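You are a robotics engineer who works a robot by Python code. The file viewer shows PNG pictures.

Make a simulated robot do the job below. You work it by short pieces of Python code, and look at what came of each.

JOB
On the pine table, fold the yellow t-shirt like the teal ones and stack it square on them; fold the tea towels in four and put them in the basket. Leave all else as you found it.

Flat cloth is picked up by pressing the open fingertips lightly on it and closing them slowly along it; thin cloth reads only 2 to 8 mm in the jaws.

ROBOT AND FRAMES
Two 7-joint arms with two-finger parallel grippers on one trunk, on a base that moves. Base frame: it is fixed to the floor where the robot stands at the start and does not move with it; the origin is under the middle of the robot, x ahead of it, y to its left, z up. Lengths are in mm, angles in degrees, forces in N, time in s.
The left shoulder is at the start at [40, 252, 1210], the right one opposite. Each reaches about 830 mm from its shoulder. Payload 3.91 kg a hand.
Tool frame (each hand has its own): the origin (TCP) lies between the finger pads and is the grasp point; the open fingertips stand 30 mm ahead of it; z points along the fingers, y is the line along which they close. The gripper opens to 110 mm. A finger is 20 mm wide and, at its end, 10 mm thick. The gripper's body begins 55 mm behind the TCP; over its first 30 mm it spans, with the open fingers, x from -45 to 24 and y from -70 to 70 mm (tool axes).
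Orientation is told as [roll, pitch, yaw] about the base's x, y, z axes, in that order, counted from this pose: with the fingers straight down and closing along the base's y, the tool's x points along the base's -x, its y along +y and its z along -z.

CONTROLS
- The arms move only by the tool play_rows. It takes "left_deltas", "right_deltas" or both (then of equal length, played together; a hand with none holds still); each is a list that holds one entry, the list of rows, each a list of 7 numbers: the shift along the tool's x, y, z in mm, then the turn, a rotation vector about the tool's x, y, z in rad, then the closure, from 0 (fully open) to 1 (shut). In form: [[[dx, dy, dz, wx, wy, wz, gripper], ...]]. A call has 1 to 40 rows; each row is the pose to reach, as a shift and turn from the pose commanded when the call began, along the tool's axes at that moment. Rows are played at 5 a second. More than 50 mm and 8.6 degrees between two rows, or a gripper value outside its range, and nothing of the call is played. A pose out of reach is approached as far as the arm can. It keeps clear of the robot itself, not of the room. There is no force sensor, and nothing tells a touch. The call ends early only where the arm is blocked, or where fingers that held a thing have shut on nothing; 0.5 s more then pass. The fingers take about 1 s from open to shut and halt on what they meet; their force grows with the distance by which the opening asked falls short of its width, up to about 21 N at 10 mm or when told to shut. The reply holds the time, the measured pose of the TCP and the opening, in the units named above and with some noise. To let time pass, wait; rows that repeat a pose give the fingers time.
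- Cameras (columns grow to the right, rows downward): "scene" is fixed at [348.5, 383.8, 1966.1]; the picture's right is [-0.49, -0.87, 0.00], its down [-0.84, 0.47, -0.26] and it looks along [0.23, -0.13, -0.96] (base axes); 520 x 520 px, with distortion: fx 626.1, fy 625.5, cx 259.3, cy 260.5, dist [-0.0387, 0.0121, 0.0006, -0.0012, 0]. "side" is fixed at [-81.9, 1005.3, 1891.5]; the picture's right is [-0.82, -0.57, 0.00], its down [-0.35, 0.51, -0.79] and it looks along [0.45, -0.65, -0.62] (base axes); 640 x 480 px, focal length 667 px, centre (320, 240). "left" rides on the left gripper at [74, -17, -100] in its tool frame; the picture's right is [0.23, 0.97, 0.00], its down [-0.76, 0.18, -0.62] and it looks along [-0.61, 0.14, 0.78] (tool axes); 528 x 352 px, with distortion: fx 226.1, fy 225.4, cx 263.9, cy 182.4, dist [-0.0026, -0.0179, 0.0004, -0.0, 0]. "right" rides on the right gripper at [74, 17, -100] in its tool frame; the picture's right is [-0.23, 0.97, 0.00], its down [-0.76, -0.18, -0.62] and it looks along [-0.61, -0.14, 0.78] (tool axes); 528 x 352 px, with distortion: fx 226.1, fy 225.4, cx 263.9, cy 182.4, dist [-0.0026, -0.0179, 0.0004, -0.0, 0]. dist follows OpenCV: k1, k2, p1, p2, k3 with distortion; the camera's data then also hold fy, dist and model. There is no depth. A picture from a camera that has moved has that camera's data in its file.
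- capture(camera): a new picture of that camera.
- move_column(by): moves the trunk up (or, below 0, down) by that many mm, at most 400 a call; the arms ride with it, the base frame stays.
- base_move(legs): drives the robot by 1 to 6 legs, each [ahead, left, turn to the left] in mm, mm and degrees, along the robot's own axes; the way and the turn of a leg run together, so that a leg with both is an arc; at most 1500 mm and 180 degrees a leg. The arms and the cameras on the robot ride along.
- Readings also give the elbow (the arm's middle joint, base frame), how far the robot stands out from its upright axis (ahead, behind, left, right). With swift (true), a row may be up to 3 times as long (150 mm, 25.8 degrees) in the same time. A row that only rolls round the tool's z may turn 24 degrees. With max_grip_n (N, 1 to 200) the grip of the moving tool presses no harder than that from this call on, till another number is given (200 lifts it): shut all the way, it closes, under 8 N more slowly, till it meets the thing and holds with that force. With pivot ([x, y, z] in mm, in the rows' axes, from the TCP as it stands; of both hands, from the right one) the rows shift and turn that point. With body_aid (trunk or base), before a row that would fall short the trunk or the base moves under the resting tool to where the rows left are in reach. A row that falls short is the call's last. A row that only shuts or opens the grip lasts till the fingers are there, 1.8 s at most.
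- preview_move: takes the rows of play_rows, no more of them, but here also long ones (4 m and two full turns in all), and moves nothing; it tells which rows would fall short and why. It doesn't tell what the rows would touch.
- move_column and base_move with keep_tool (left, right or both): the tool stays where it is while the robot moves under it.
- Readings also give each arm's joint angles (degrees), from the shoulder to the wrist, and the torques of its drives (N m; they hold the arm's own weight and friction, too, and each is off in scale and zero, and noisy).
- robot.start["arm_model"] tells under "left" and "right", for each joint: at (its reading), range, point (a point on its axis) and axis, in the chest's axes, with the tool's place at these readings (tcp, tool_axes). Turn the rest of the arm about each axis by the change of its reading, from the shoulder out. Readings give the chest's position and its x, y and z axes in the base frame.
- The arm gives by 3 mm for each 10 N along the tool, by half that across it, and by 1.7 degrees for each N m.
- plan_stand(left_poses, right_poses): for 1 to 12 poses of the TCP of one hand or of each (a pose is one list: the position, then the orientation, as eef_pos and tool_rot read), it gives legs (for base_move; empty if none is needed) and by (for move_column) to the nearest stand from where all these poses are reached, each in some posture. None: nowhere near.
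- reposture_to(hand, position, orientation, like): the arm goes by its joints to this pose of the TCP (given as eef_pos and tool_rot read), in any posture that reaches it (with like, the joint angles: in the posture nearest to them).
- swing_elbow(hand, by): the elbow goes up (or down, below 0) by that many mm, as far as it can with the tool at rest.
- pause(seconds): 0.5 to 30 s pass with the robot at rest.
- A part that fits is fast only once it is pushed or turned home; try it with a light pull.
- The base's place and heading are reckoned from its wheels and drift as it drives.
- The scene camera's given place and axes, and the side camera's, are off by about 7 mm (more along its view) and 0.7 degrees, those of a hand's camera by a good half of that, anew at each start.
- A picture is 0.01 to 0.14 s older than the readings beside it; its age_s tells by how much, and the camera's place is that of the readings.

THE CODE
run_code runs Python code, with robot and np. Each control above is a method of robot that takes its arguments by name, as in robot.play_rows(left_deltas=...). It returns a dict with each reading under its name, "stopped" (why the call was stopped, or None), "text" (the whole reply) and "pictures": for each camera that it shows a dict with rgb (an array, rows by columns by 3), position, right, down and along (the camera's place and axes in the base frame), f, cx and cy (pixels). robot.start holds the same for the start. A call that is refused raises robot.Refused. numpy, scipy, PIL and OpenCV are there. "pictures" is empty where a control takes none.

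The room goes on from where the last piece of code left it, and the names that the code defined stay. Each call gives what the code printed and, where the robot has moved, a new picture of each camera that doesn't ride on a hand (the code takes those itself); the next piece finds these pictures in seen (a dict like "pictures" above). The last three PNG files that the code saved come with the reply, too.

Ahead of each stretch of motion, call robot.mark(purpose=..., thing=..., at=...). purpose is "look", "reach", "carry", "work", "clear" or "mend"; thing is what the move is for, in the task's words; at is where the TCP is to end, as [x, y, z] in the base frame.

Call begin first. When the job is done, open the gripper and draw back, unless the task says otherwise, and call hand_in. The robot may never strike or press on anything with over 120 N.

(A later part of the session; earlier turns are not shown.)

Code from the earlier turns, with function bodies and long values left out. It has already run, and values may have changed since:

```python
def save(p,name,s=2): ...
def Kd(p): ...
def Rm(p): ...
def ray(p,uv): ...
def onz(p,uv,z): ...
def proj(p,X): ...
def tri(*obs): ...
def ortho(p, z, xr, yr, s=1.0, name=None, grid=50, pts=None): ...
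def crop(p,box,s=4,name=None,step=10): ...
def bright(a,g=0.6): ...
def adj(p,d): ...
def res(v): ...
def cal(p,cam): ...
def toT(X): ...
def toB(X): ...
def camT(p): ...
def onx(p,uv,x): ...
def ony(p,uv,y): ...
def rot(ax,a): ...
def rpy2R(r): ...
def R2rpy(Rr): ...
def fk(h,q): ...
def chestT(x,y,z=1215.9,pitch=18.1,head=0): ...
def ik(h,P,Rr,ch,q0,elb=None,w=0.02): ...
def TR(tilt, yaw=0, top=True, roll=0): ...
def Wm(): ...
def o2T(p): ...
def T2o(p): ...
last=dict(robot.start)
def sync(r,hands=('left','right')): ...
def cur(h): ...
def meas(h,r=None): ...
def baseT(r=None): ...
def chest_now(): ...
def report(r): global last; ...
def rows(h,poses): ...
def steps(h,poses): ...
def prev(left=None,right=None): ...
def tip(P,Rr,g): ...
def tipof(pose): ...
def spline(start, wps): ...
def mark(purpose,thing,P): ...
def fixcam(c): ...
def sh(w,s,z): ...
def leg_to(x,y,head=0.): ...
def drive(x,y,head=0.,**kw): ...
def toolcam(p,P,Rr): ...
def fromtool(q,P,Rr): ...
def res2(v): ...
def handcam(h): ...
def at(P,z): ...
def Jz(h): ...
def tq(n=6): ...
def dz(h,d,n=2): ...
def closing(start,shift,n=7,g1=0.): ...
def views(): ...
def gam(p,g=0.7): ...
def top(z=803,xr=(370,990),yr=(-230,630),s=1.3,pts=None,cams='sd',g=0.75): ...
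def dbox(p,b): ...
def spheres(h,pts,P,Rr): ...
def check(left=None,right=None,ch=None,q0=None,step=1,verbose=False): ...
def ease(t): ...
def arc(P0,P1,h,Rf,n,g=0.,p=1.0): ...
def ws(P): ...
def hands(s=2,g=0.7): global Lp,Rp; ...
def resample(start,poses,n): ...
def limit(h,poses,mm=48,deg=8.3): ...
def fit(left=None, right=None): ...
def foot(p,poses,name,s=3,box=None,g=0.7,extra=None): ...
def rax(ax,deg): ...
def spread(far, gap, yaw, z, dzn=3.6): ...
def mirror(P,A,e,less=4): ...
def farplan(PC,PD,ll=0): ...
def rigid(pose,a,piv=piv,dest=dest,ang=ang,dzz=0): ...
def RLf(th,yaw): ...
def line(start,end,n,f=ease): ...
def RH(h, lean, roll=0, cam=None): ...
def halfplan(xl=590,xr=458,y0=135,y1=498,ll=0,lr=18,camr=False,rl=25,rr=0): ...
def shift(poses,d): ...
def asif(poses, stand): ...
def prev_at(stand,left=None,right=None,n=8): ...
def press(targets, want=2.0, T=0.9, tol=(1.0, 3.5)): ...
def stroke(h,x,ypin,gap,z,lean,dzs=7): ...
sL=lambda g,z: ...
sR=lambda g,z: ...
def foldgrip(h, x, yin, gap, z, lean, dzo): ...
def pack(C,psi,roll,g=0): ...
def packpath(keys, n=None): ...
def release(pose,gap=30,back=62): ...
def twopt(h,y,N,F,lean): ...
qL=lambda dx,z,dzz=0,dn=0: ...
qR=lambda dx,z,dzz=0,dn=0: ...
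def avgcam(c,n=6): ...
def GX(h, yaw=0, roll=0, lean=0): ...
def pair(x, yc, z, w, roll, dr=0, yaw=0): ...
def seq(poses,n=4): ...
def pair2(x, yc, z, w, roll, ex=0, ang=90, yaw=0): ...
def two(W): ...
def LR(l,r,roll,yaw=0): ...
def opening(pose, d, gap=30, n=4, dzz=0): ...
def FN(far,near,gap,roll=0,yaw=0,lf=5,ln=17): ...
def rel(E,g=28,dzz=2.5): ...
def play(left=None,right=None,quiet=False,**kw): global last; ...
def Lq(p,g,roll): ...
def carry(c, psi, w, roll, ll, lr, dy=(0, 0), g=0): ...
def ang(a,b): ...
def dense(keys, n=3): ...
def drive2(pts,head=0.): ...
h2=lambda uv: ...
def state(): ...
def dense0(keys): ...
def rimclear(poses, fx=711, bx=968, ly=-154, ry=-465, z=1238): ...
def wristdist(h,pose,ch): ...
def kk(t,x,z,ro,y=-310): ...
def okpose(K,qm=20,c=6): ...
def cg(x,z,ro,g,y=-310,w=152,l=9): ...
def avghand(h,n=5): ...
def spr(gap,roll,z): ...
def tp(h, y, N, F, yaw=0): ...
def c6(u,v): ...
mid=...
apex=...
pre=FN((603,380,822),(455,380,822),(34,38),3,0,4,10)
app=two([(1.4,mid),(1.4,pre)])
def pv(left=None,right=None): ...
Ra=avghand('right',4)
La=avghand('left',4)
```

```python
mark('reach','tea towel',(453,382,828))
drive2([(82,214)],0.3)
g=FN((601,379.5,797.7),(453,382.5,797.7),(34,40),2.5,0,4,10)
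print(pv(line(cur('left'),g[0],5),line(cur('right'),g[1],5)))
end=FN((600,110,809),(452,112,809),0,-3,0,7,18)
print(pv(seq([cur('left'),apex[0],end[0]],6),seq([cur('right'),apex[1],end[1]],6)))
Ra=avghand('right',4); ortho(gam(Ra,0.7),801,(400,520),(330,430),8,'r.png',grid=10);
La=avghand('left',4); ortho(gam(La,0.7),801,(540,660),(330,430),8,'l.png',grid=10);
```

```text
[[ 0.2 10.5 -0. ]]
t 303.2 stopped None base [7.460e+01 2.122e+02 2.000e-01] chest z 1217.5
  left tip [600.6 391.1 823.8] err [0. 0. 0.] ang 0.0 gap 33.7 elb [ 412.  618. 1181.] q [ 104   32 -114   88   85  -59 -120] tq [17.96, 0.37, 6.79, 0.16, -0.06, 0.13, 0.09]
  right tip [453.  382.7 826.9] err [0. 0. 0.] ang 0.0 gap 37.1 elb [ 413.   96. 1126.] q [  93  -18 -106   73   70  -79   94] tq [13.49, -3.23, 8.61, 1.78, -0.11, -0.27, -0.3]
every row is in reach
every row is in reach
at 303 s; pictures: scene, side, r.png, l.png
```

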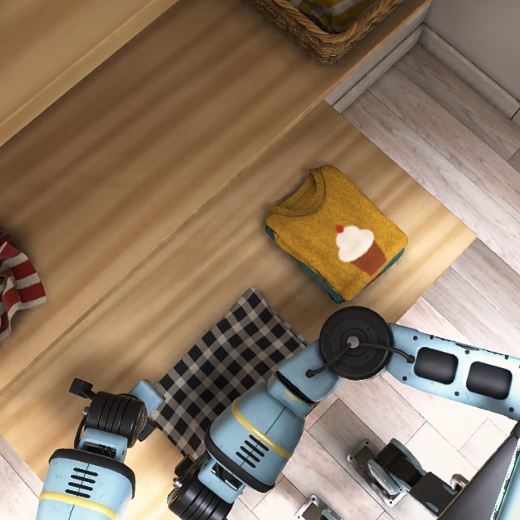

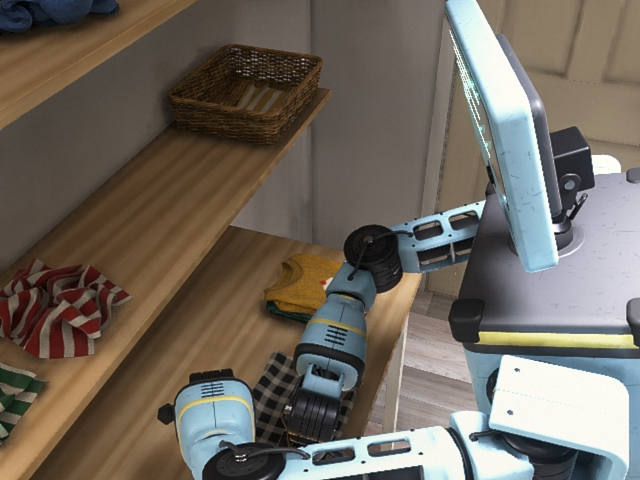

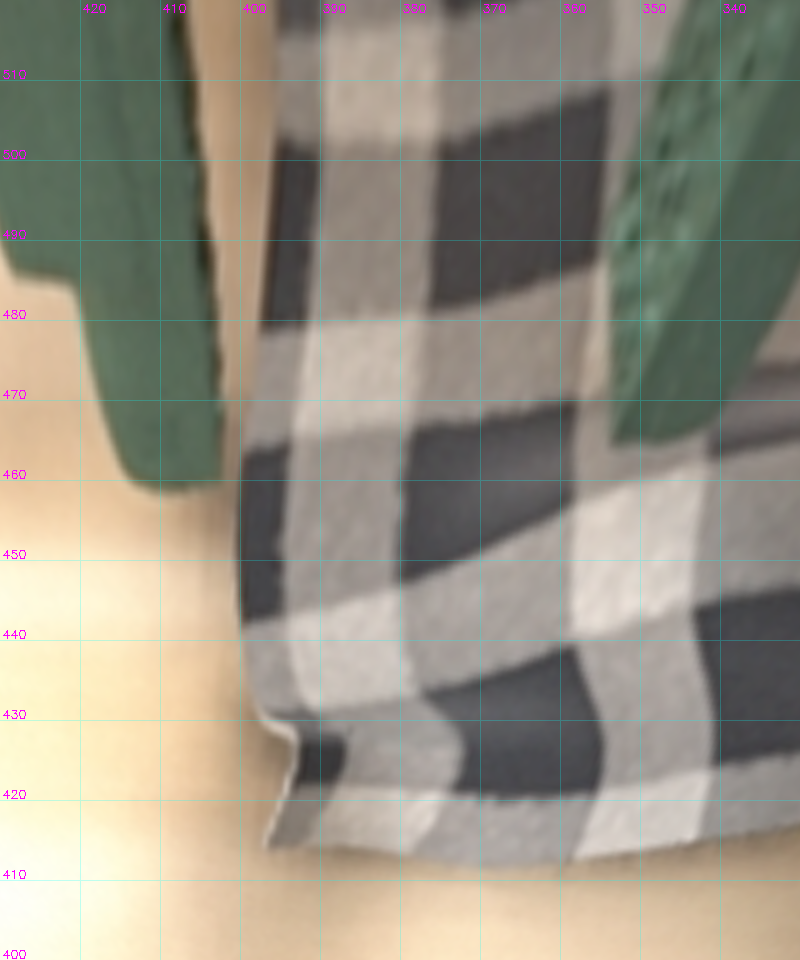

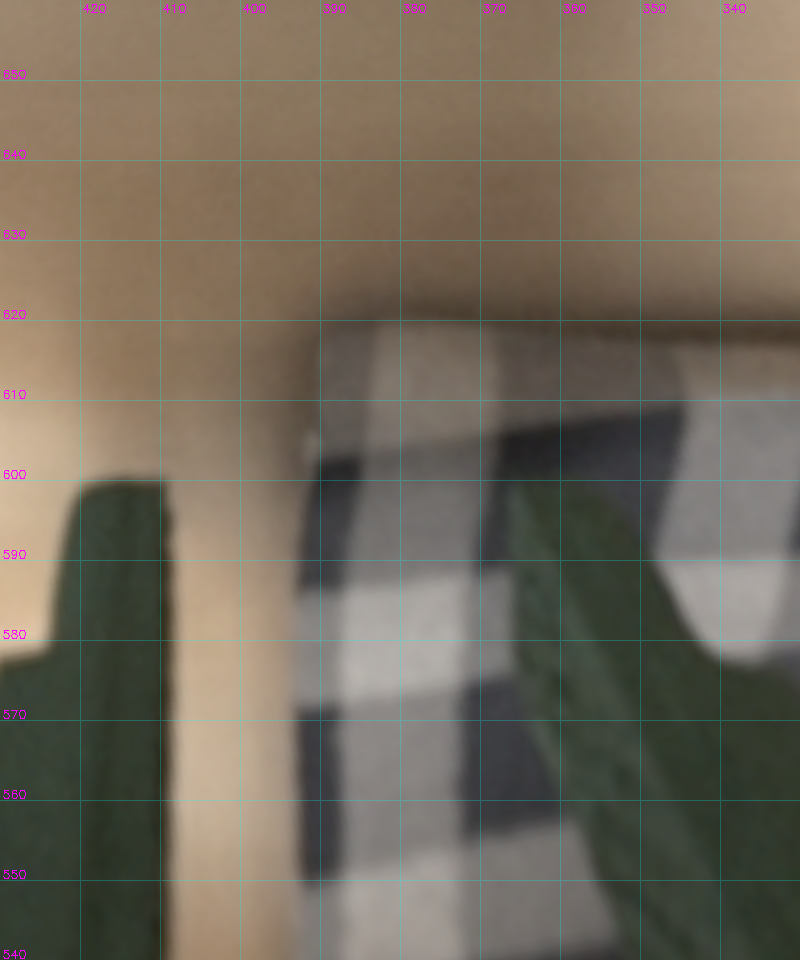

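```python
print(baseT()); print([l for l in last['text'].split('\n') if 'base' in l.lower()][:6])
g=FN((600,379,797.9),(453,382.5,797.9),(34,40),2.5,0,4,10)
up=FN((600,379,812),(453,382.5,812),(34,40),2.5,0,4,10)
play(**two([(0.6,up),(0.6,g)]))
hands()
```

```text
[ 74.64811145 212.19220228   0.21764828]
[]
t 304.8 stopped None base [7.470e+01 2.123e+02 2.000e-01] chest z 1218.3
  left tip [599.8 378.9 800.5] err [-0.3 -0.   2.6] ang 0.3 gap 33.7 elb [ 417.  603. 1166.] q [ 101   29 -115   85   84  -58 -120] tq [14.73, 0.15, 5.08, 0.06, -0.2, 0.32, 0.1]
  right tip [453.1 382.2 800.8] err [ 0.1 -0.4  2.9] ang 0.2 gap 40.1 elb [ 404.   94. 1099.] q [  88  -18 -105   70   64  -79   95] tq [11.13, -4.2, 6.56, 2.04, 0.22, -0.03, -0.3]
at 305 s; pictures: scene, side, l.png, r.png
```

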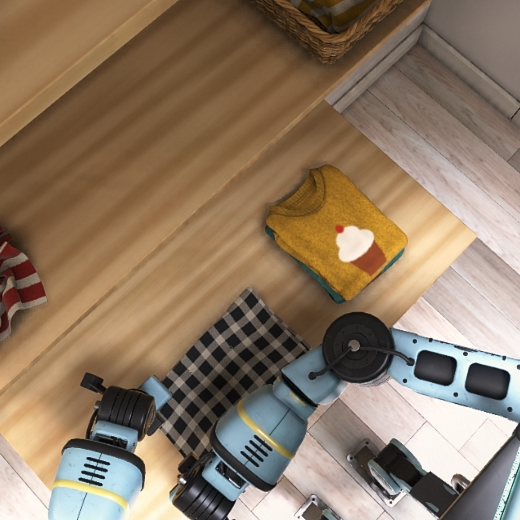

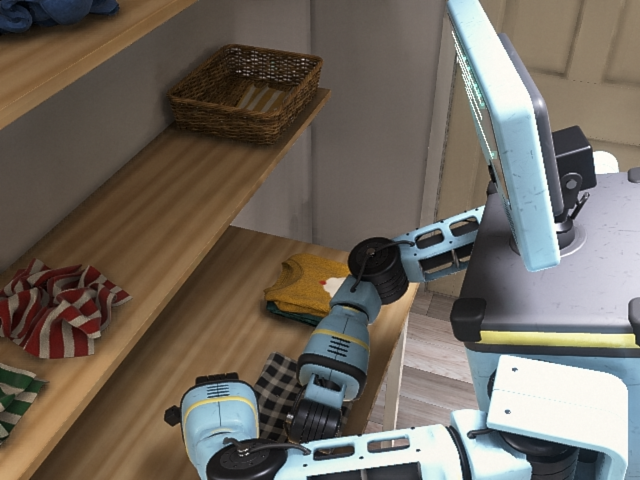

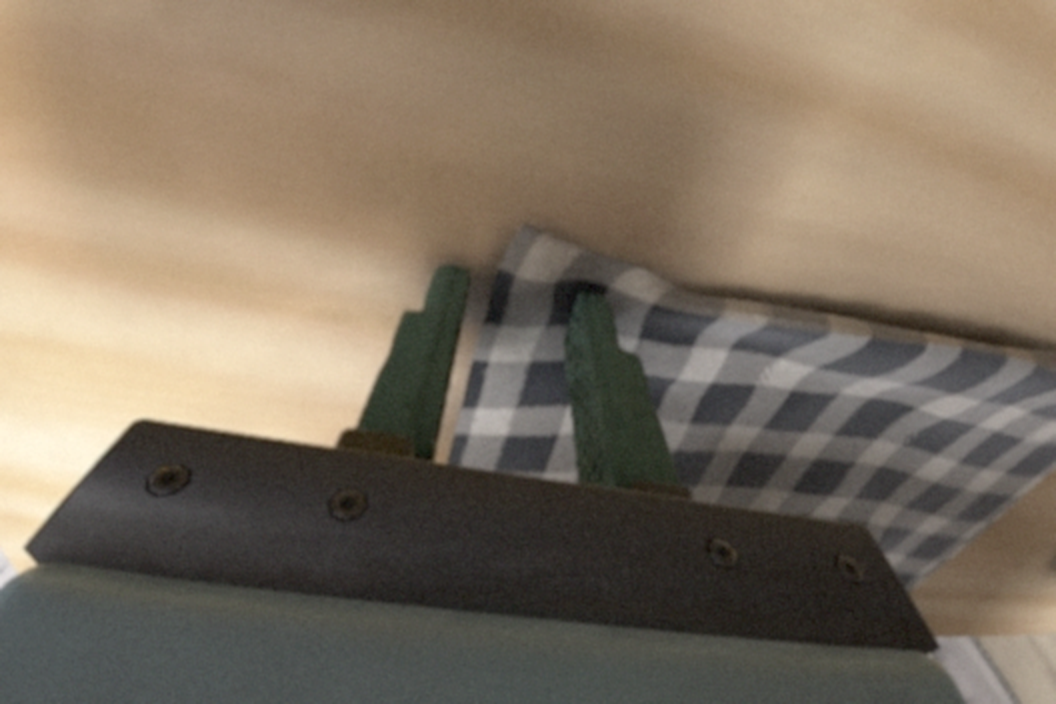

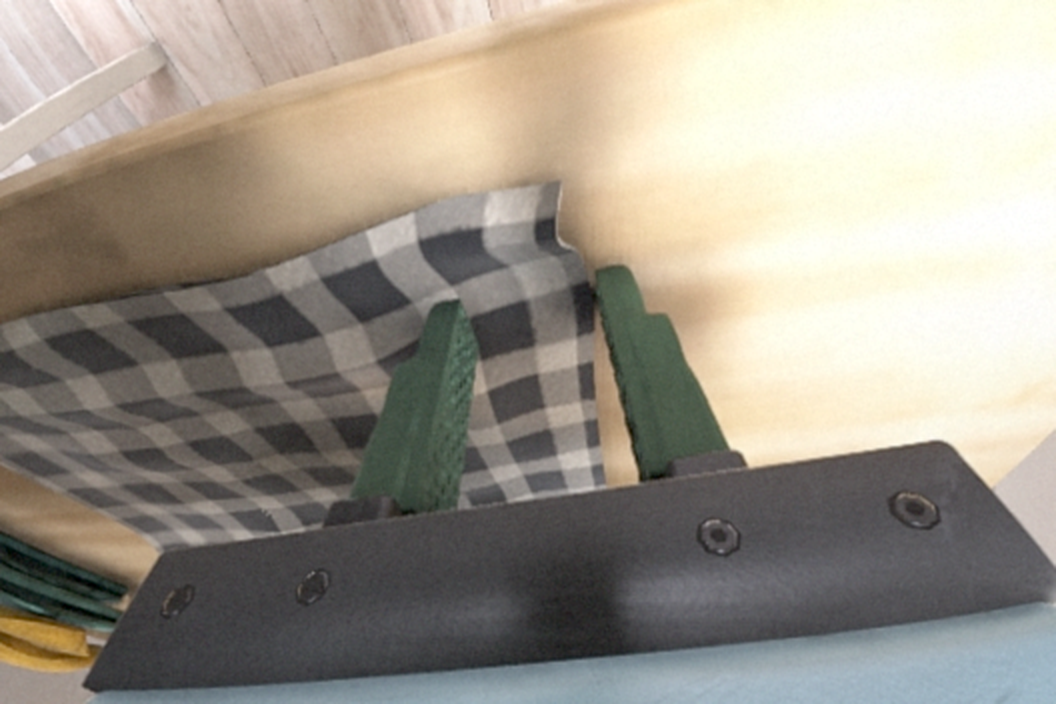

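```python
mark('reach','tea towel',(600,364,828))
Lc=closing(cur('left'),(0,-15,0),7); Rc=closing(cur('right'),(0,-18,0),7)
play(left=Lc+[Lc[-1]],right=Rc+[Rc[-1]])
hands()
```

```text
t 306.6 stopped None base [7.470e+01 2.123e+02 2.000e-01] chest z 1218.0
  left tip [600.  364.7 801.7] err [0.  0.8 3.8] ang 0.1 gap 7.5 elb [ 422.  593. 1164.] q [ 101   27 -114   84   84  -58 -119] tq [14.52, -1.07, 4.95, -0.05, -0.19, 0.61, 0.15]
  right tip [453.2 365.8 801.5] err [0.1 1.1 3.6] ang 0.4 gap 7.8 elb [ 412.   76. 1099.] q [  88  -15 -105   75   64  -79   97] tq [10.69, -2.51, 6.11, 2.68, 0.53, -0.51, -0.33]
at 307 s; pictures: scene, side, l.png, r.png
```

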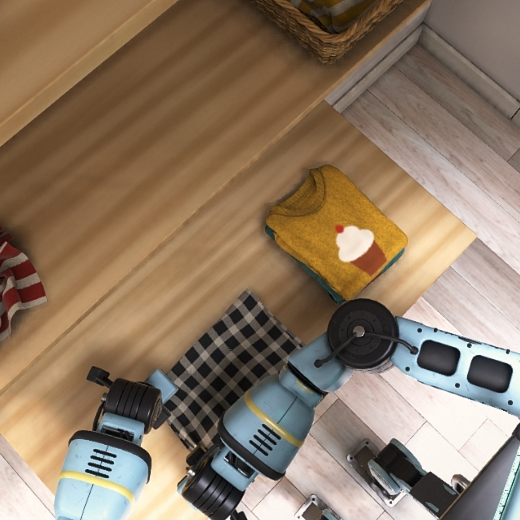

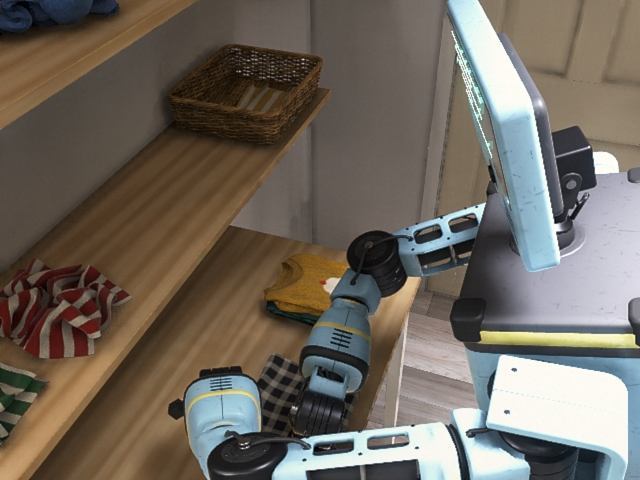

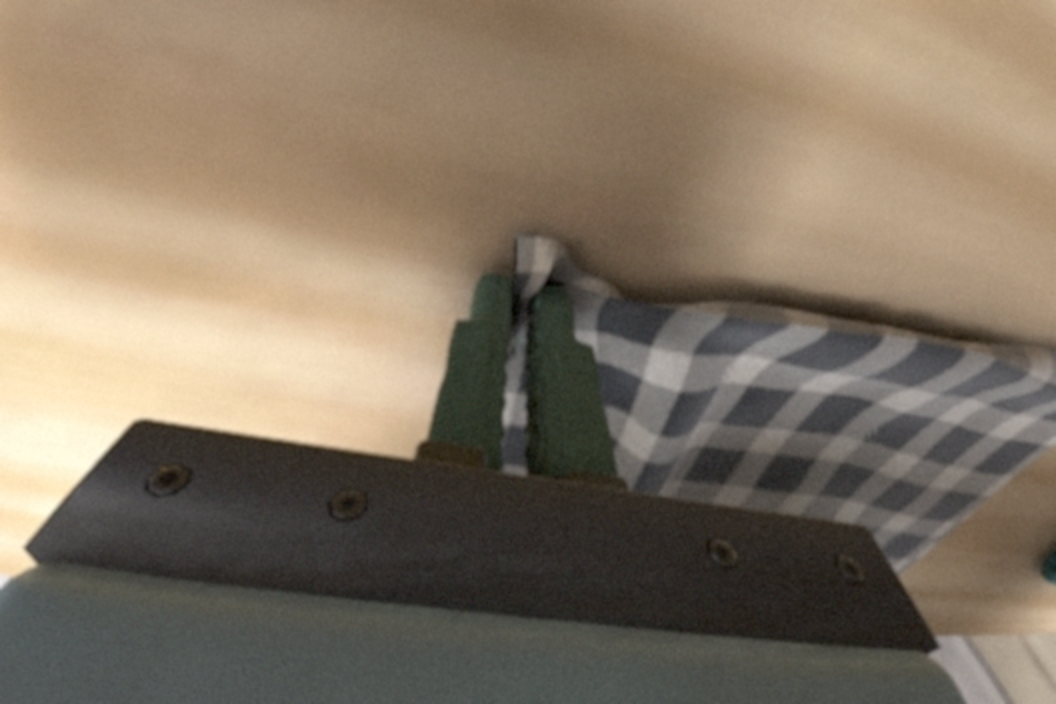

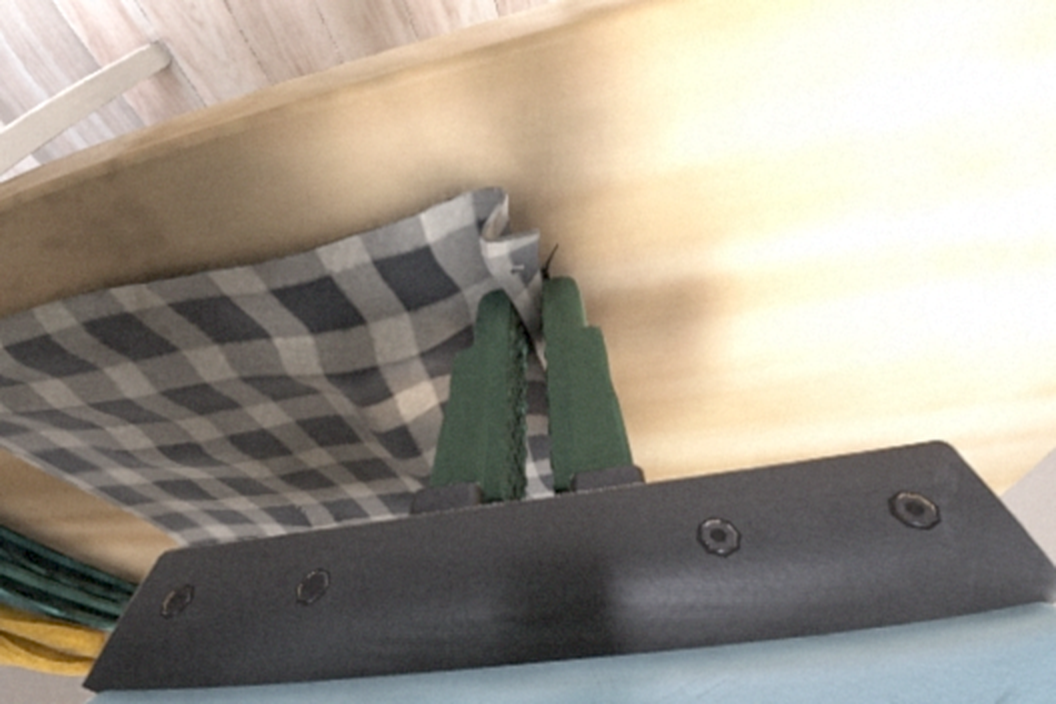

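```python
mark('work','tea towel',(600,238,952))
a1=FN((600,345,826),(453,345,826),0,1,0,4,11)
apex=FN((600,240,920),(452,239,920),0,-6,0,7,17)
W=two([(0.6,a1),(1.0,apex)])
play(**W)
sc=avgcam('scene',3); ortho(sc,801,(380,700),(40,440),2.5,'o.png'); hands()
```

```text
t 308.7 stopped None base [7.470e+01 2.123e+02 2.000e-01] chest z 1217.6
  left tip [599.3 239.8 919.9] err [-0.7 -0.2 -0.1] ang 0.1 gap 2.4 elb [ 450.  486. 1227.] q [ 112    8 -109   81   88  -76 -107] tq [19.38, 0.99, 7.04, -0.84, -0.36, 0.06, 0.13]
  right tip [451.4 238.5 920.6] err [-0.7 -0.4  0.6] ang 0.3 gap 2.4 elb [ 448.  -83. 1167.] q [101  13 -99 119  61 -84 110] tq [13.91, -0.67, 9.16, 2.11, -0.13, -0.2, -0.31]
at 309 s; pictures: scene, side, o.png, l.png, r.png
```

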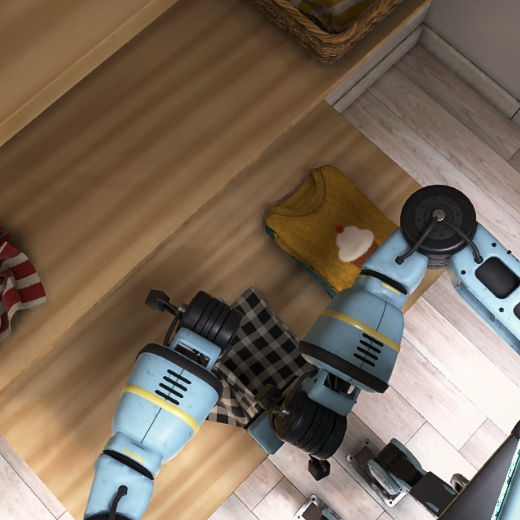

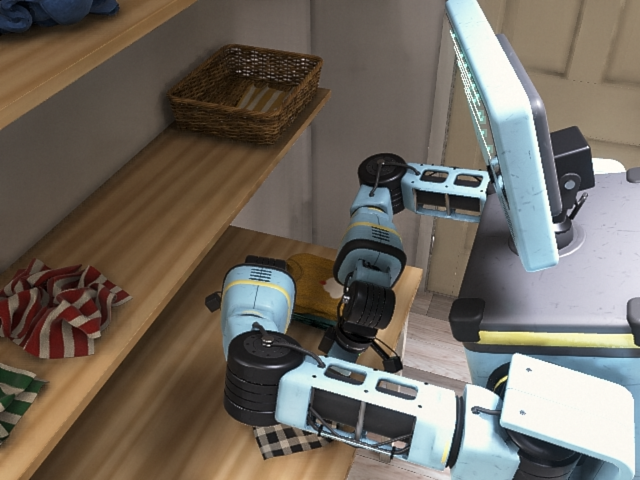

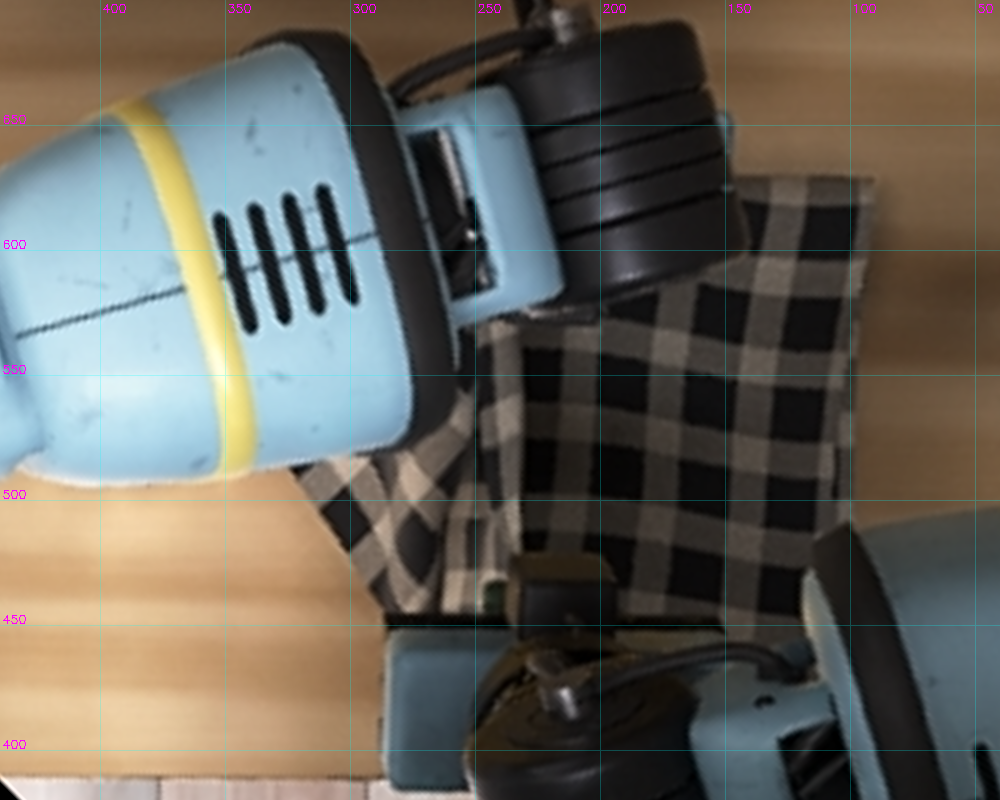

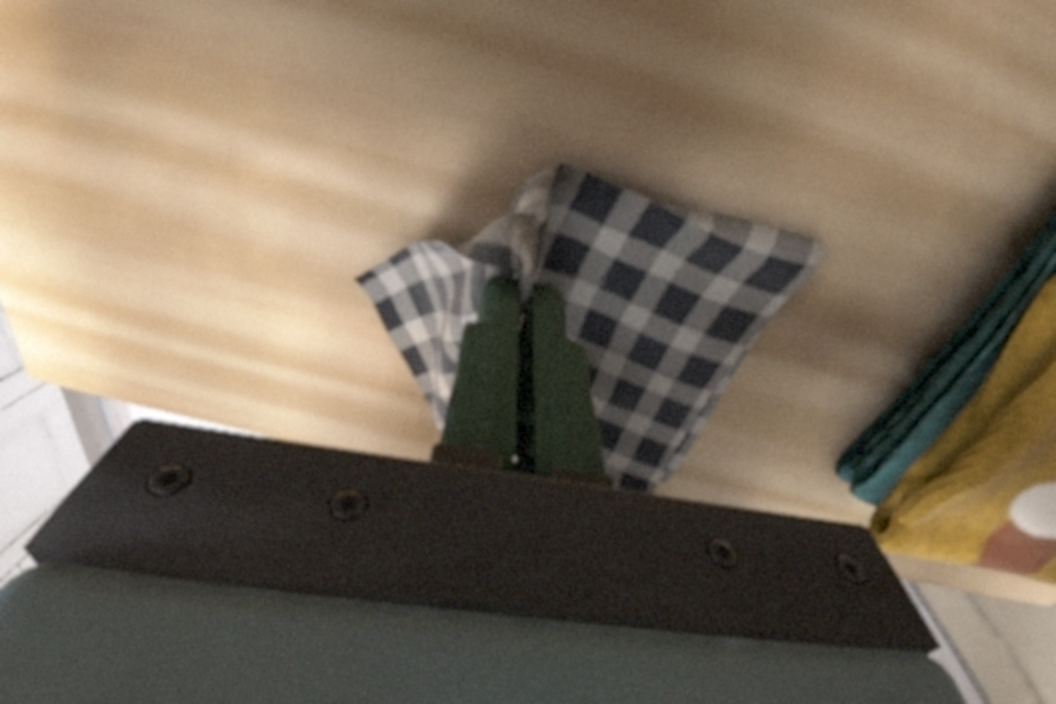

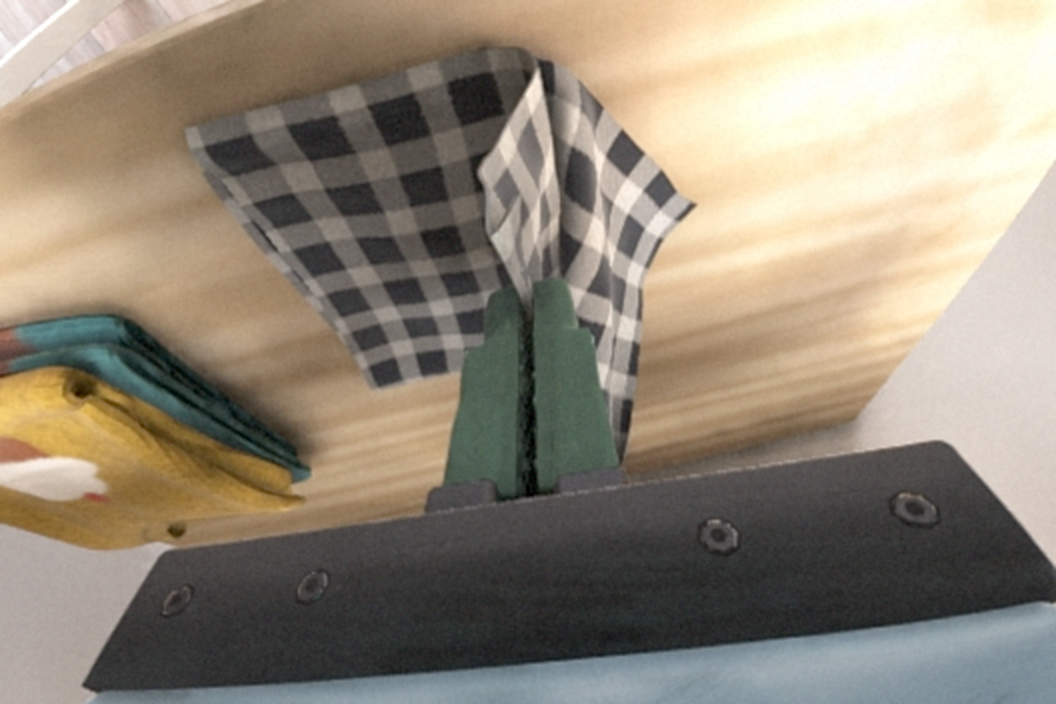

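```python
La=avghand('left',4); Ra=avghand('right',4); sd=avgcam('side',4)
print(onz(La,h2(360,277),801),onz(Ra,h2(695,205),801)) if False else None
print(onz(La,(179.75,138.25),801).round(),onz(Ra,(347.25,102.25),801).round(), onz(sd,(264,460),801).round())
ortho(gam(La,0.7),801,(400,700),(60,400),3,'l.png',grid=20); ortho(gam(Ra,0.8),801,(400,700),(60,400),3,'r.png',grid=20);
crop(sd,(220,380,380,480),6,'s.png');
```

```text
[541. 340. 801.] [531. 345. 801.] [540. 344. 801.]
at 309 s; pictures: l.png, r.png, s.png
```

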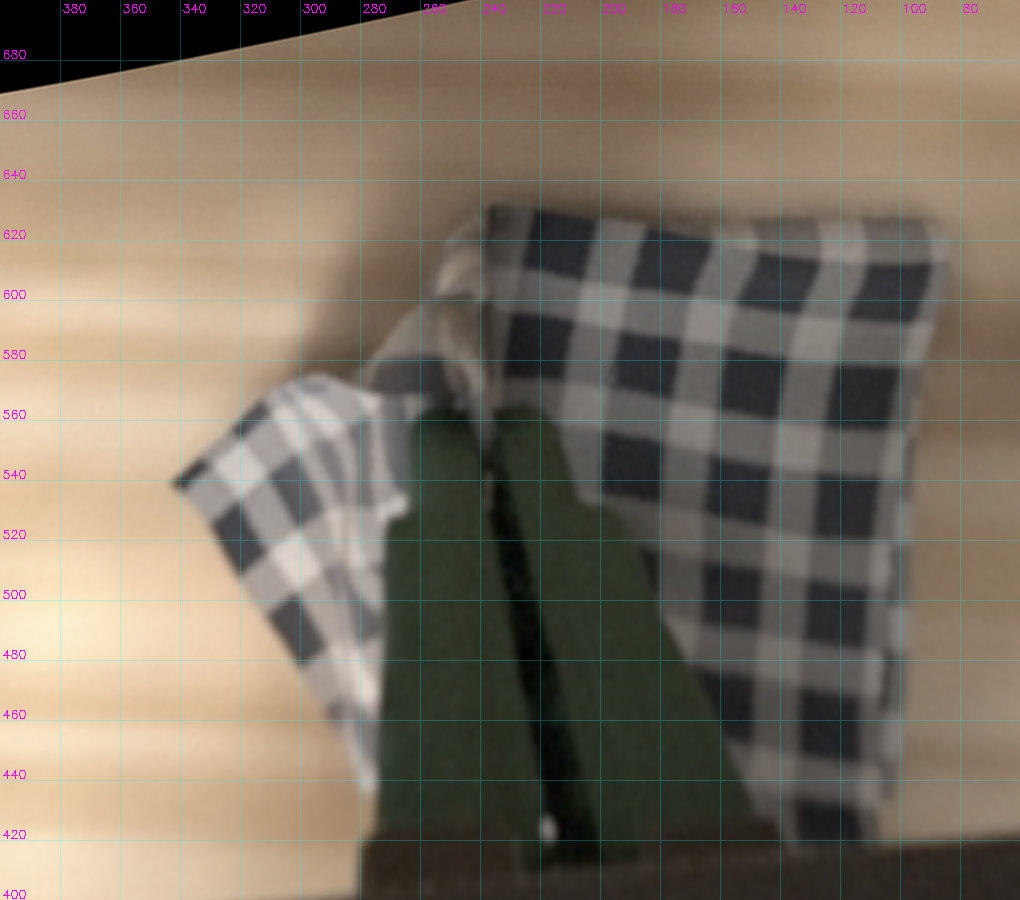

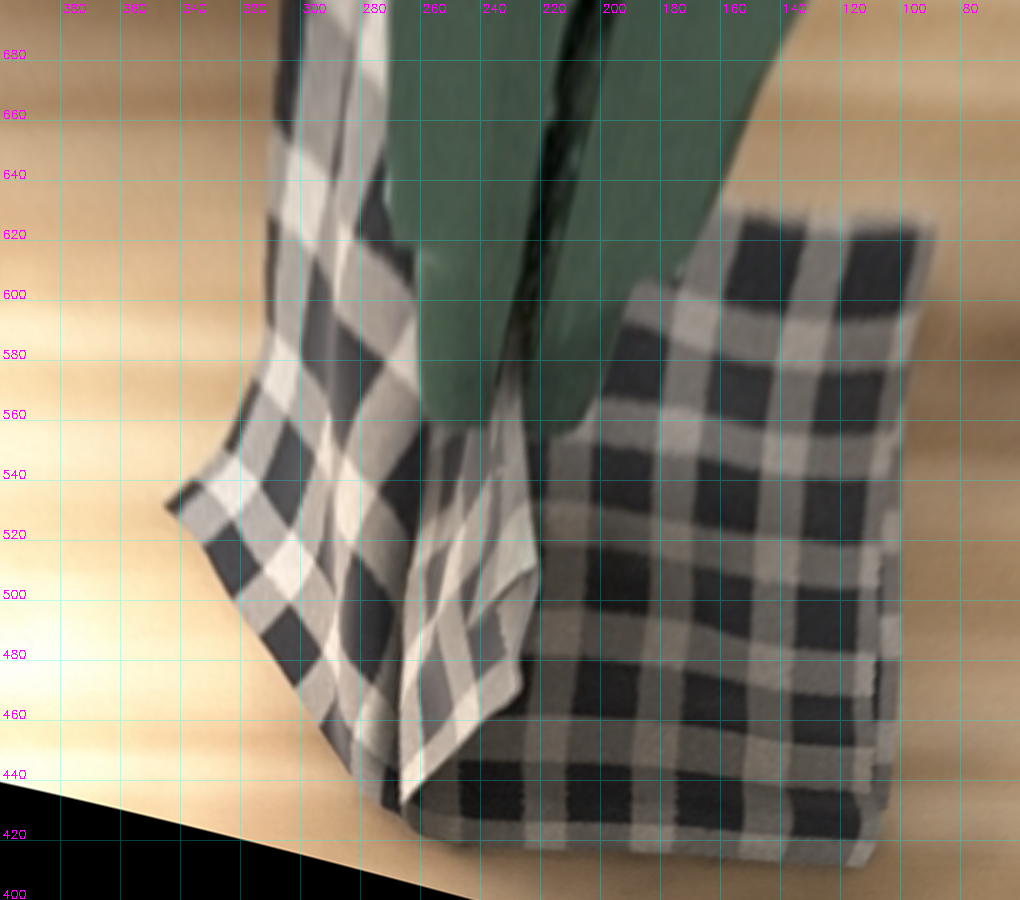

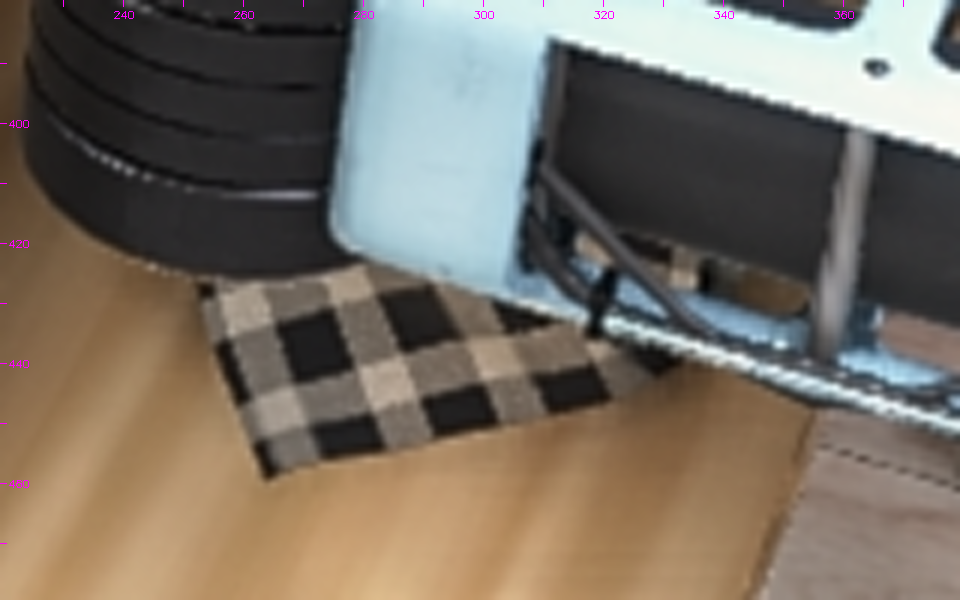

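```python
mark('work','tea towel',(600,113,837))
m1=FN((600,140,838),(451,143,838),0,-5,0,7,18)
end=FN((600,112,808),(451,117,806.5),0,-3,0,7,18)
W=two([(1.0,m1),(0.6,end)])
print(pv(**W))
play(**W)
hands()
```

```text
every row is in reach
t 311.0 stopped None base [7.470e+01 2.123e+02 2.000e-01] chest z 1217.8
  left tip [600.3 112.4 809.6] err [0.3 0.3 1.6] ang 0.3 gap 2.7 elb [ 418.  343. 1136.] q [  96  -17 -112   46   86  -69 -114] tq [16.64, -2.45, 3.77, -0.15, -0.12, 0.28, 0.16]
  right tip [450.9 116.6 806.6] err [-0.1 -0.4  0.1] ang 0.1 gap 2.7 elb [ 407. -184. 1121.] q [  92   31 -113  123   42  -74  106] tq [11.71, 0.29, 7.16, 4.37, 0.05, -0.12, -0.29]
at 311 s; pictures: scene, side, l.png, r.png
```

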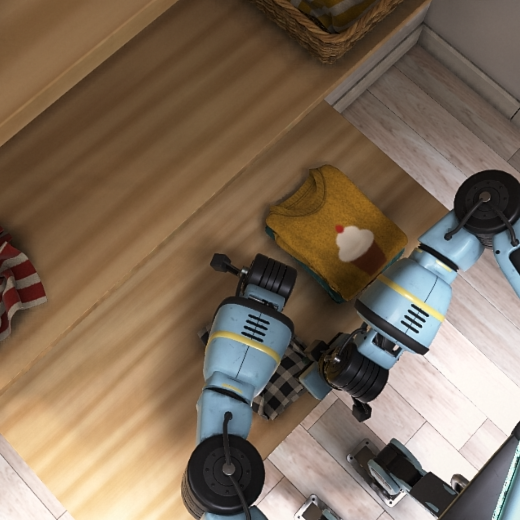

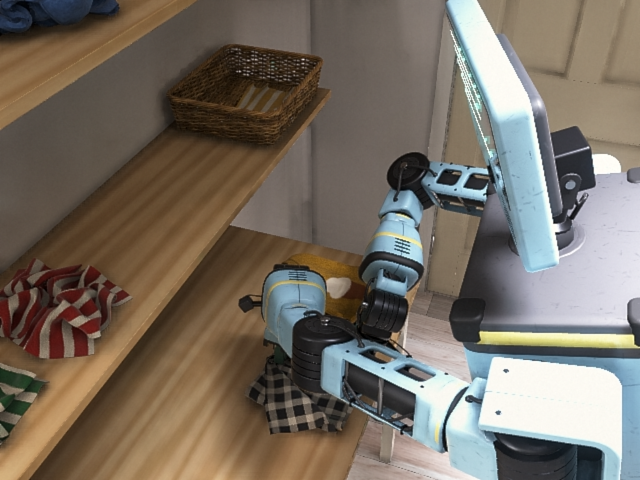

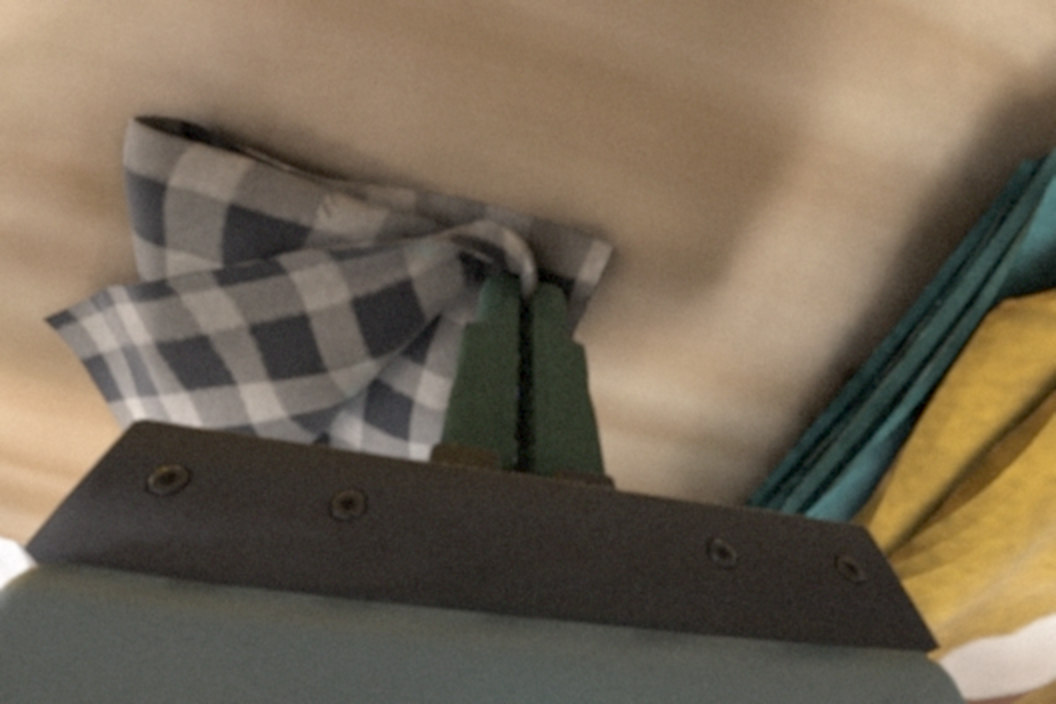

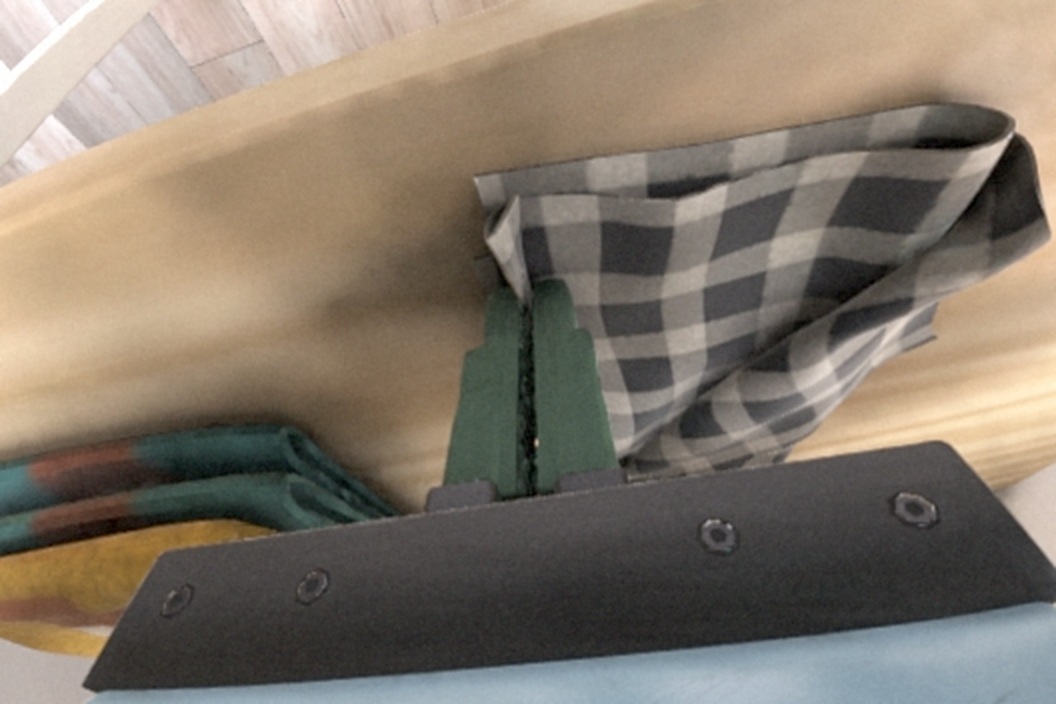

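```python
La=avghand('left',4); Ra=avghand('right',4); sd=avgcam('side',4)
P=tri([(La,h2((47,320))),(Ra,h2((935,339))),(sd,(272,433))]) if False else None
crop(sd,(230,350,370,450),7,'s.png')
ortho(gam(La,0.7),803,(400,680),(60,340),3.5,'l.png',grid=20); ortho(sd,803,(400,680),(60,340),3.5,'o.png',grid=20);
for z in (801,810,820): print(onz(La,h2((47,320)),z).round(),onz(Ra,h2((935,339)),z).round())
```

```text
[549. 288. 801.] [541. 289. 801.]
[555. 278. 810.] [523. 274. 810.]
[563. 266. 820.] [503. 258. 820.]
at 311 s; pictures: s.png, l.png, o.png
```

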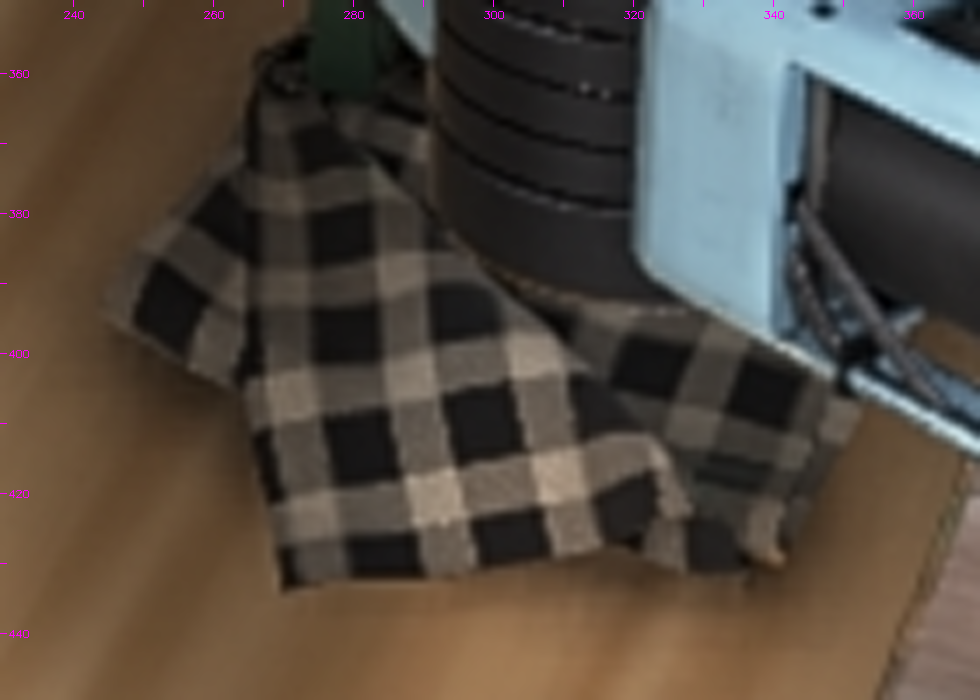

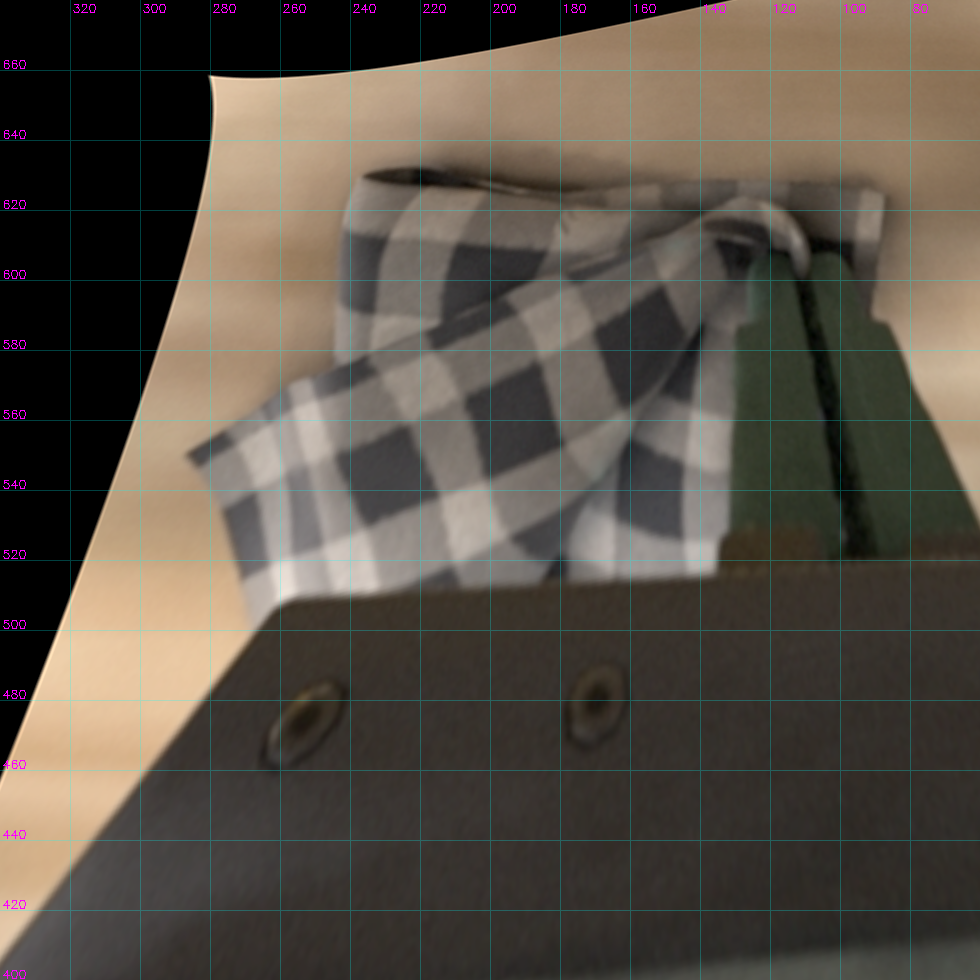

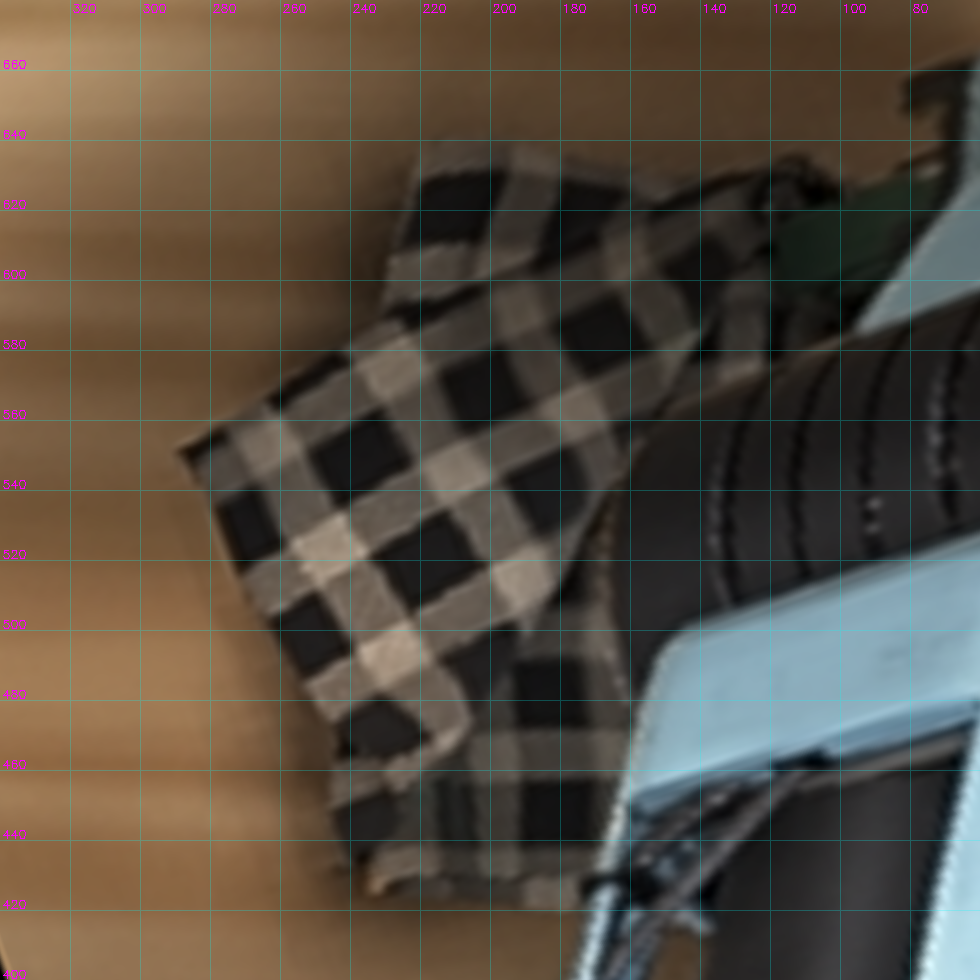

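```python
o1=FN((600,101,808.5),(451,106,807),24,0,0,7,18)
o2=FN((600,90,810),(451,90,808),28,3,0,7,18)
o3=FN((598,96,850),(449,80,850),30,3,0,5,18)
Ls=line(cur('left'),o1[0],3,f=lambda t:t)+line(o1[0],o2[0],2,f=lambda t:t)+line(o2[0],o3[0],3)
Rs=line(cur('right'),o1[1],3,f=lambda t:t)+line(o1[1],o2[1],2,f=lambda t:t)+line(o2[1],o3[1],3)
print(pv(Ls,Rs))
u=np.array([0.39,-0.92,0]); v=np.array([-0.92,-0.39,0]); C=np.array([549,288,0.])
gc=C+12*u+(17-3)*v; print(gc)
preL=tip(gc+[0,0,832],GX('left',23,-1,3),34)
midL=tip((565,190,872),GX('left',-35,0,3),32)
waitR=tip((440,-40,935),RH('right',15,0,False),40)
L2=spline(o3[0],[(1.4,midL),(1.4,preL)]); R2=spline(o3[1],[(0.8,tip((445,45,905),RH('right',16,0,False),36)),(1.0,waitR)])
R2+= [R2[-1]]*(len(L2)-len(R2))
fin=tip((443,112,810),GX('left',90,3,8),0); ap=tip((470,215,905),GX('left',60,0,5),0)
L3=seq([preL,ap,fin],6)
check(Ls+L2+L3,Rs+R2+[waitR]*len(L3)); print(pv(Ls+L2+L3,Rs+R2+[waitR]*len(L3))); print(steps('left',Ls+L2))
```

```text
every row is in reach
[540.8 271.5   0. ]
left ikerr 0.0 {'shelf': (78, 'wrist', 14), 'upper': (375, 'fore', 28), 'wall': (286, 'cam', 7), 'table': (81, 'body', 0), 'basket': (239, 'wrist', 7)} qmin [  95.  -17. -112.   45.   71.  -75. -114.] qmax [ 109.   19. -106.  108.   93.  -64.  102.]
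right ikerr 0.0 {'shelf': (231, 'fore', 2), 'upper': (432, 'fore', 10), 'wall': (514, 'fore', 2), 'table': (79, 'body', 0), 'basket': (233, 'fore', 5)} qmin [  93.   30. -115.  123.   42.  -81.   81.] qmax [ 112.   65. -109.  141.   64.  -74.  106.]
arm-arm (5, 'wrist', 'body', 34)
every row is in reach
(np.float64(19.532632589457357), np.float64(11.000520525129213))
at 311 s; pictures: scene, side
```

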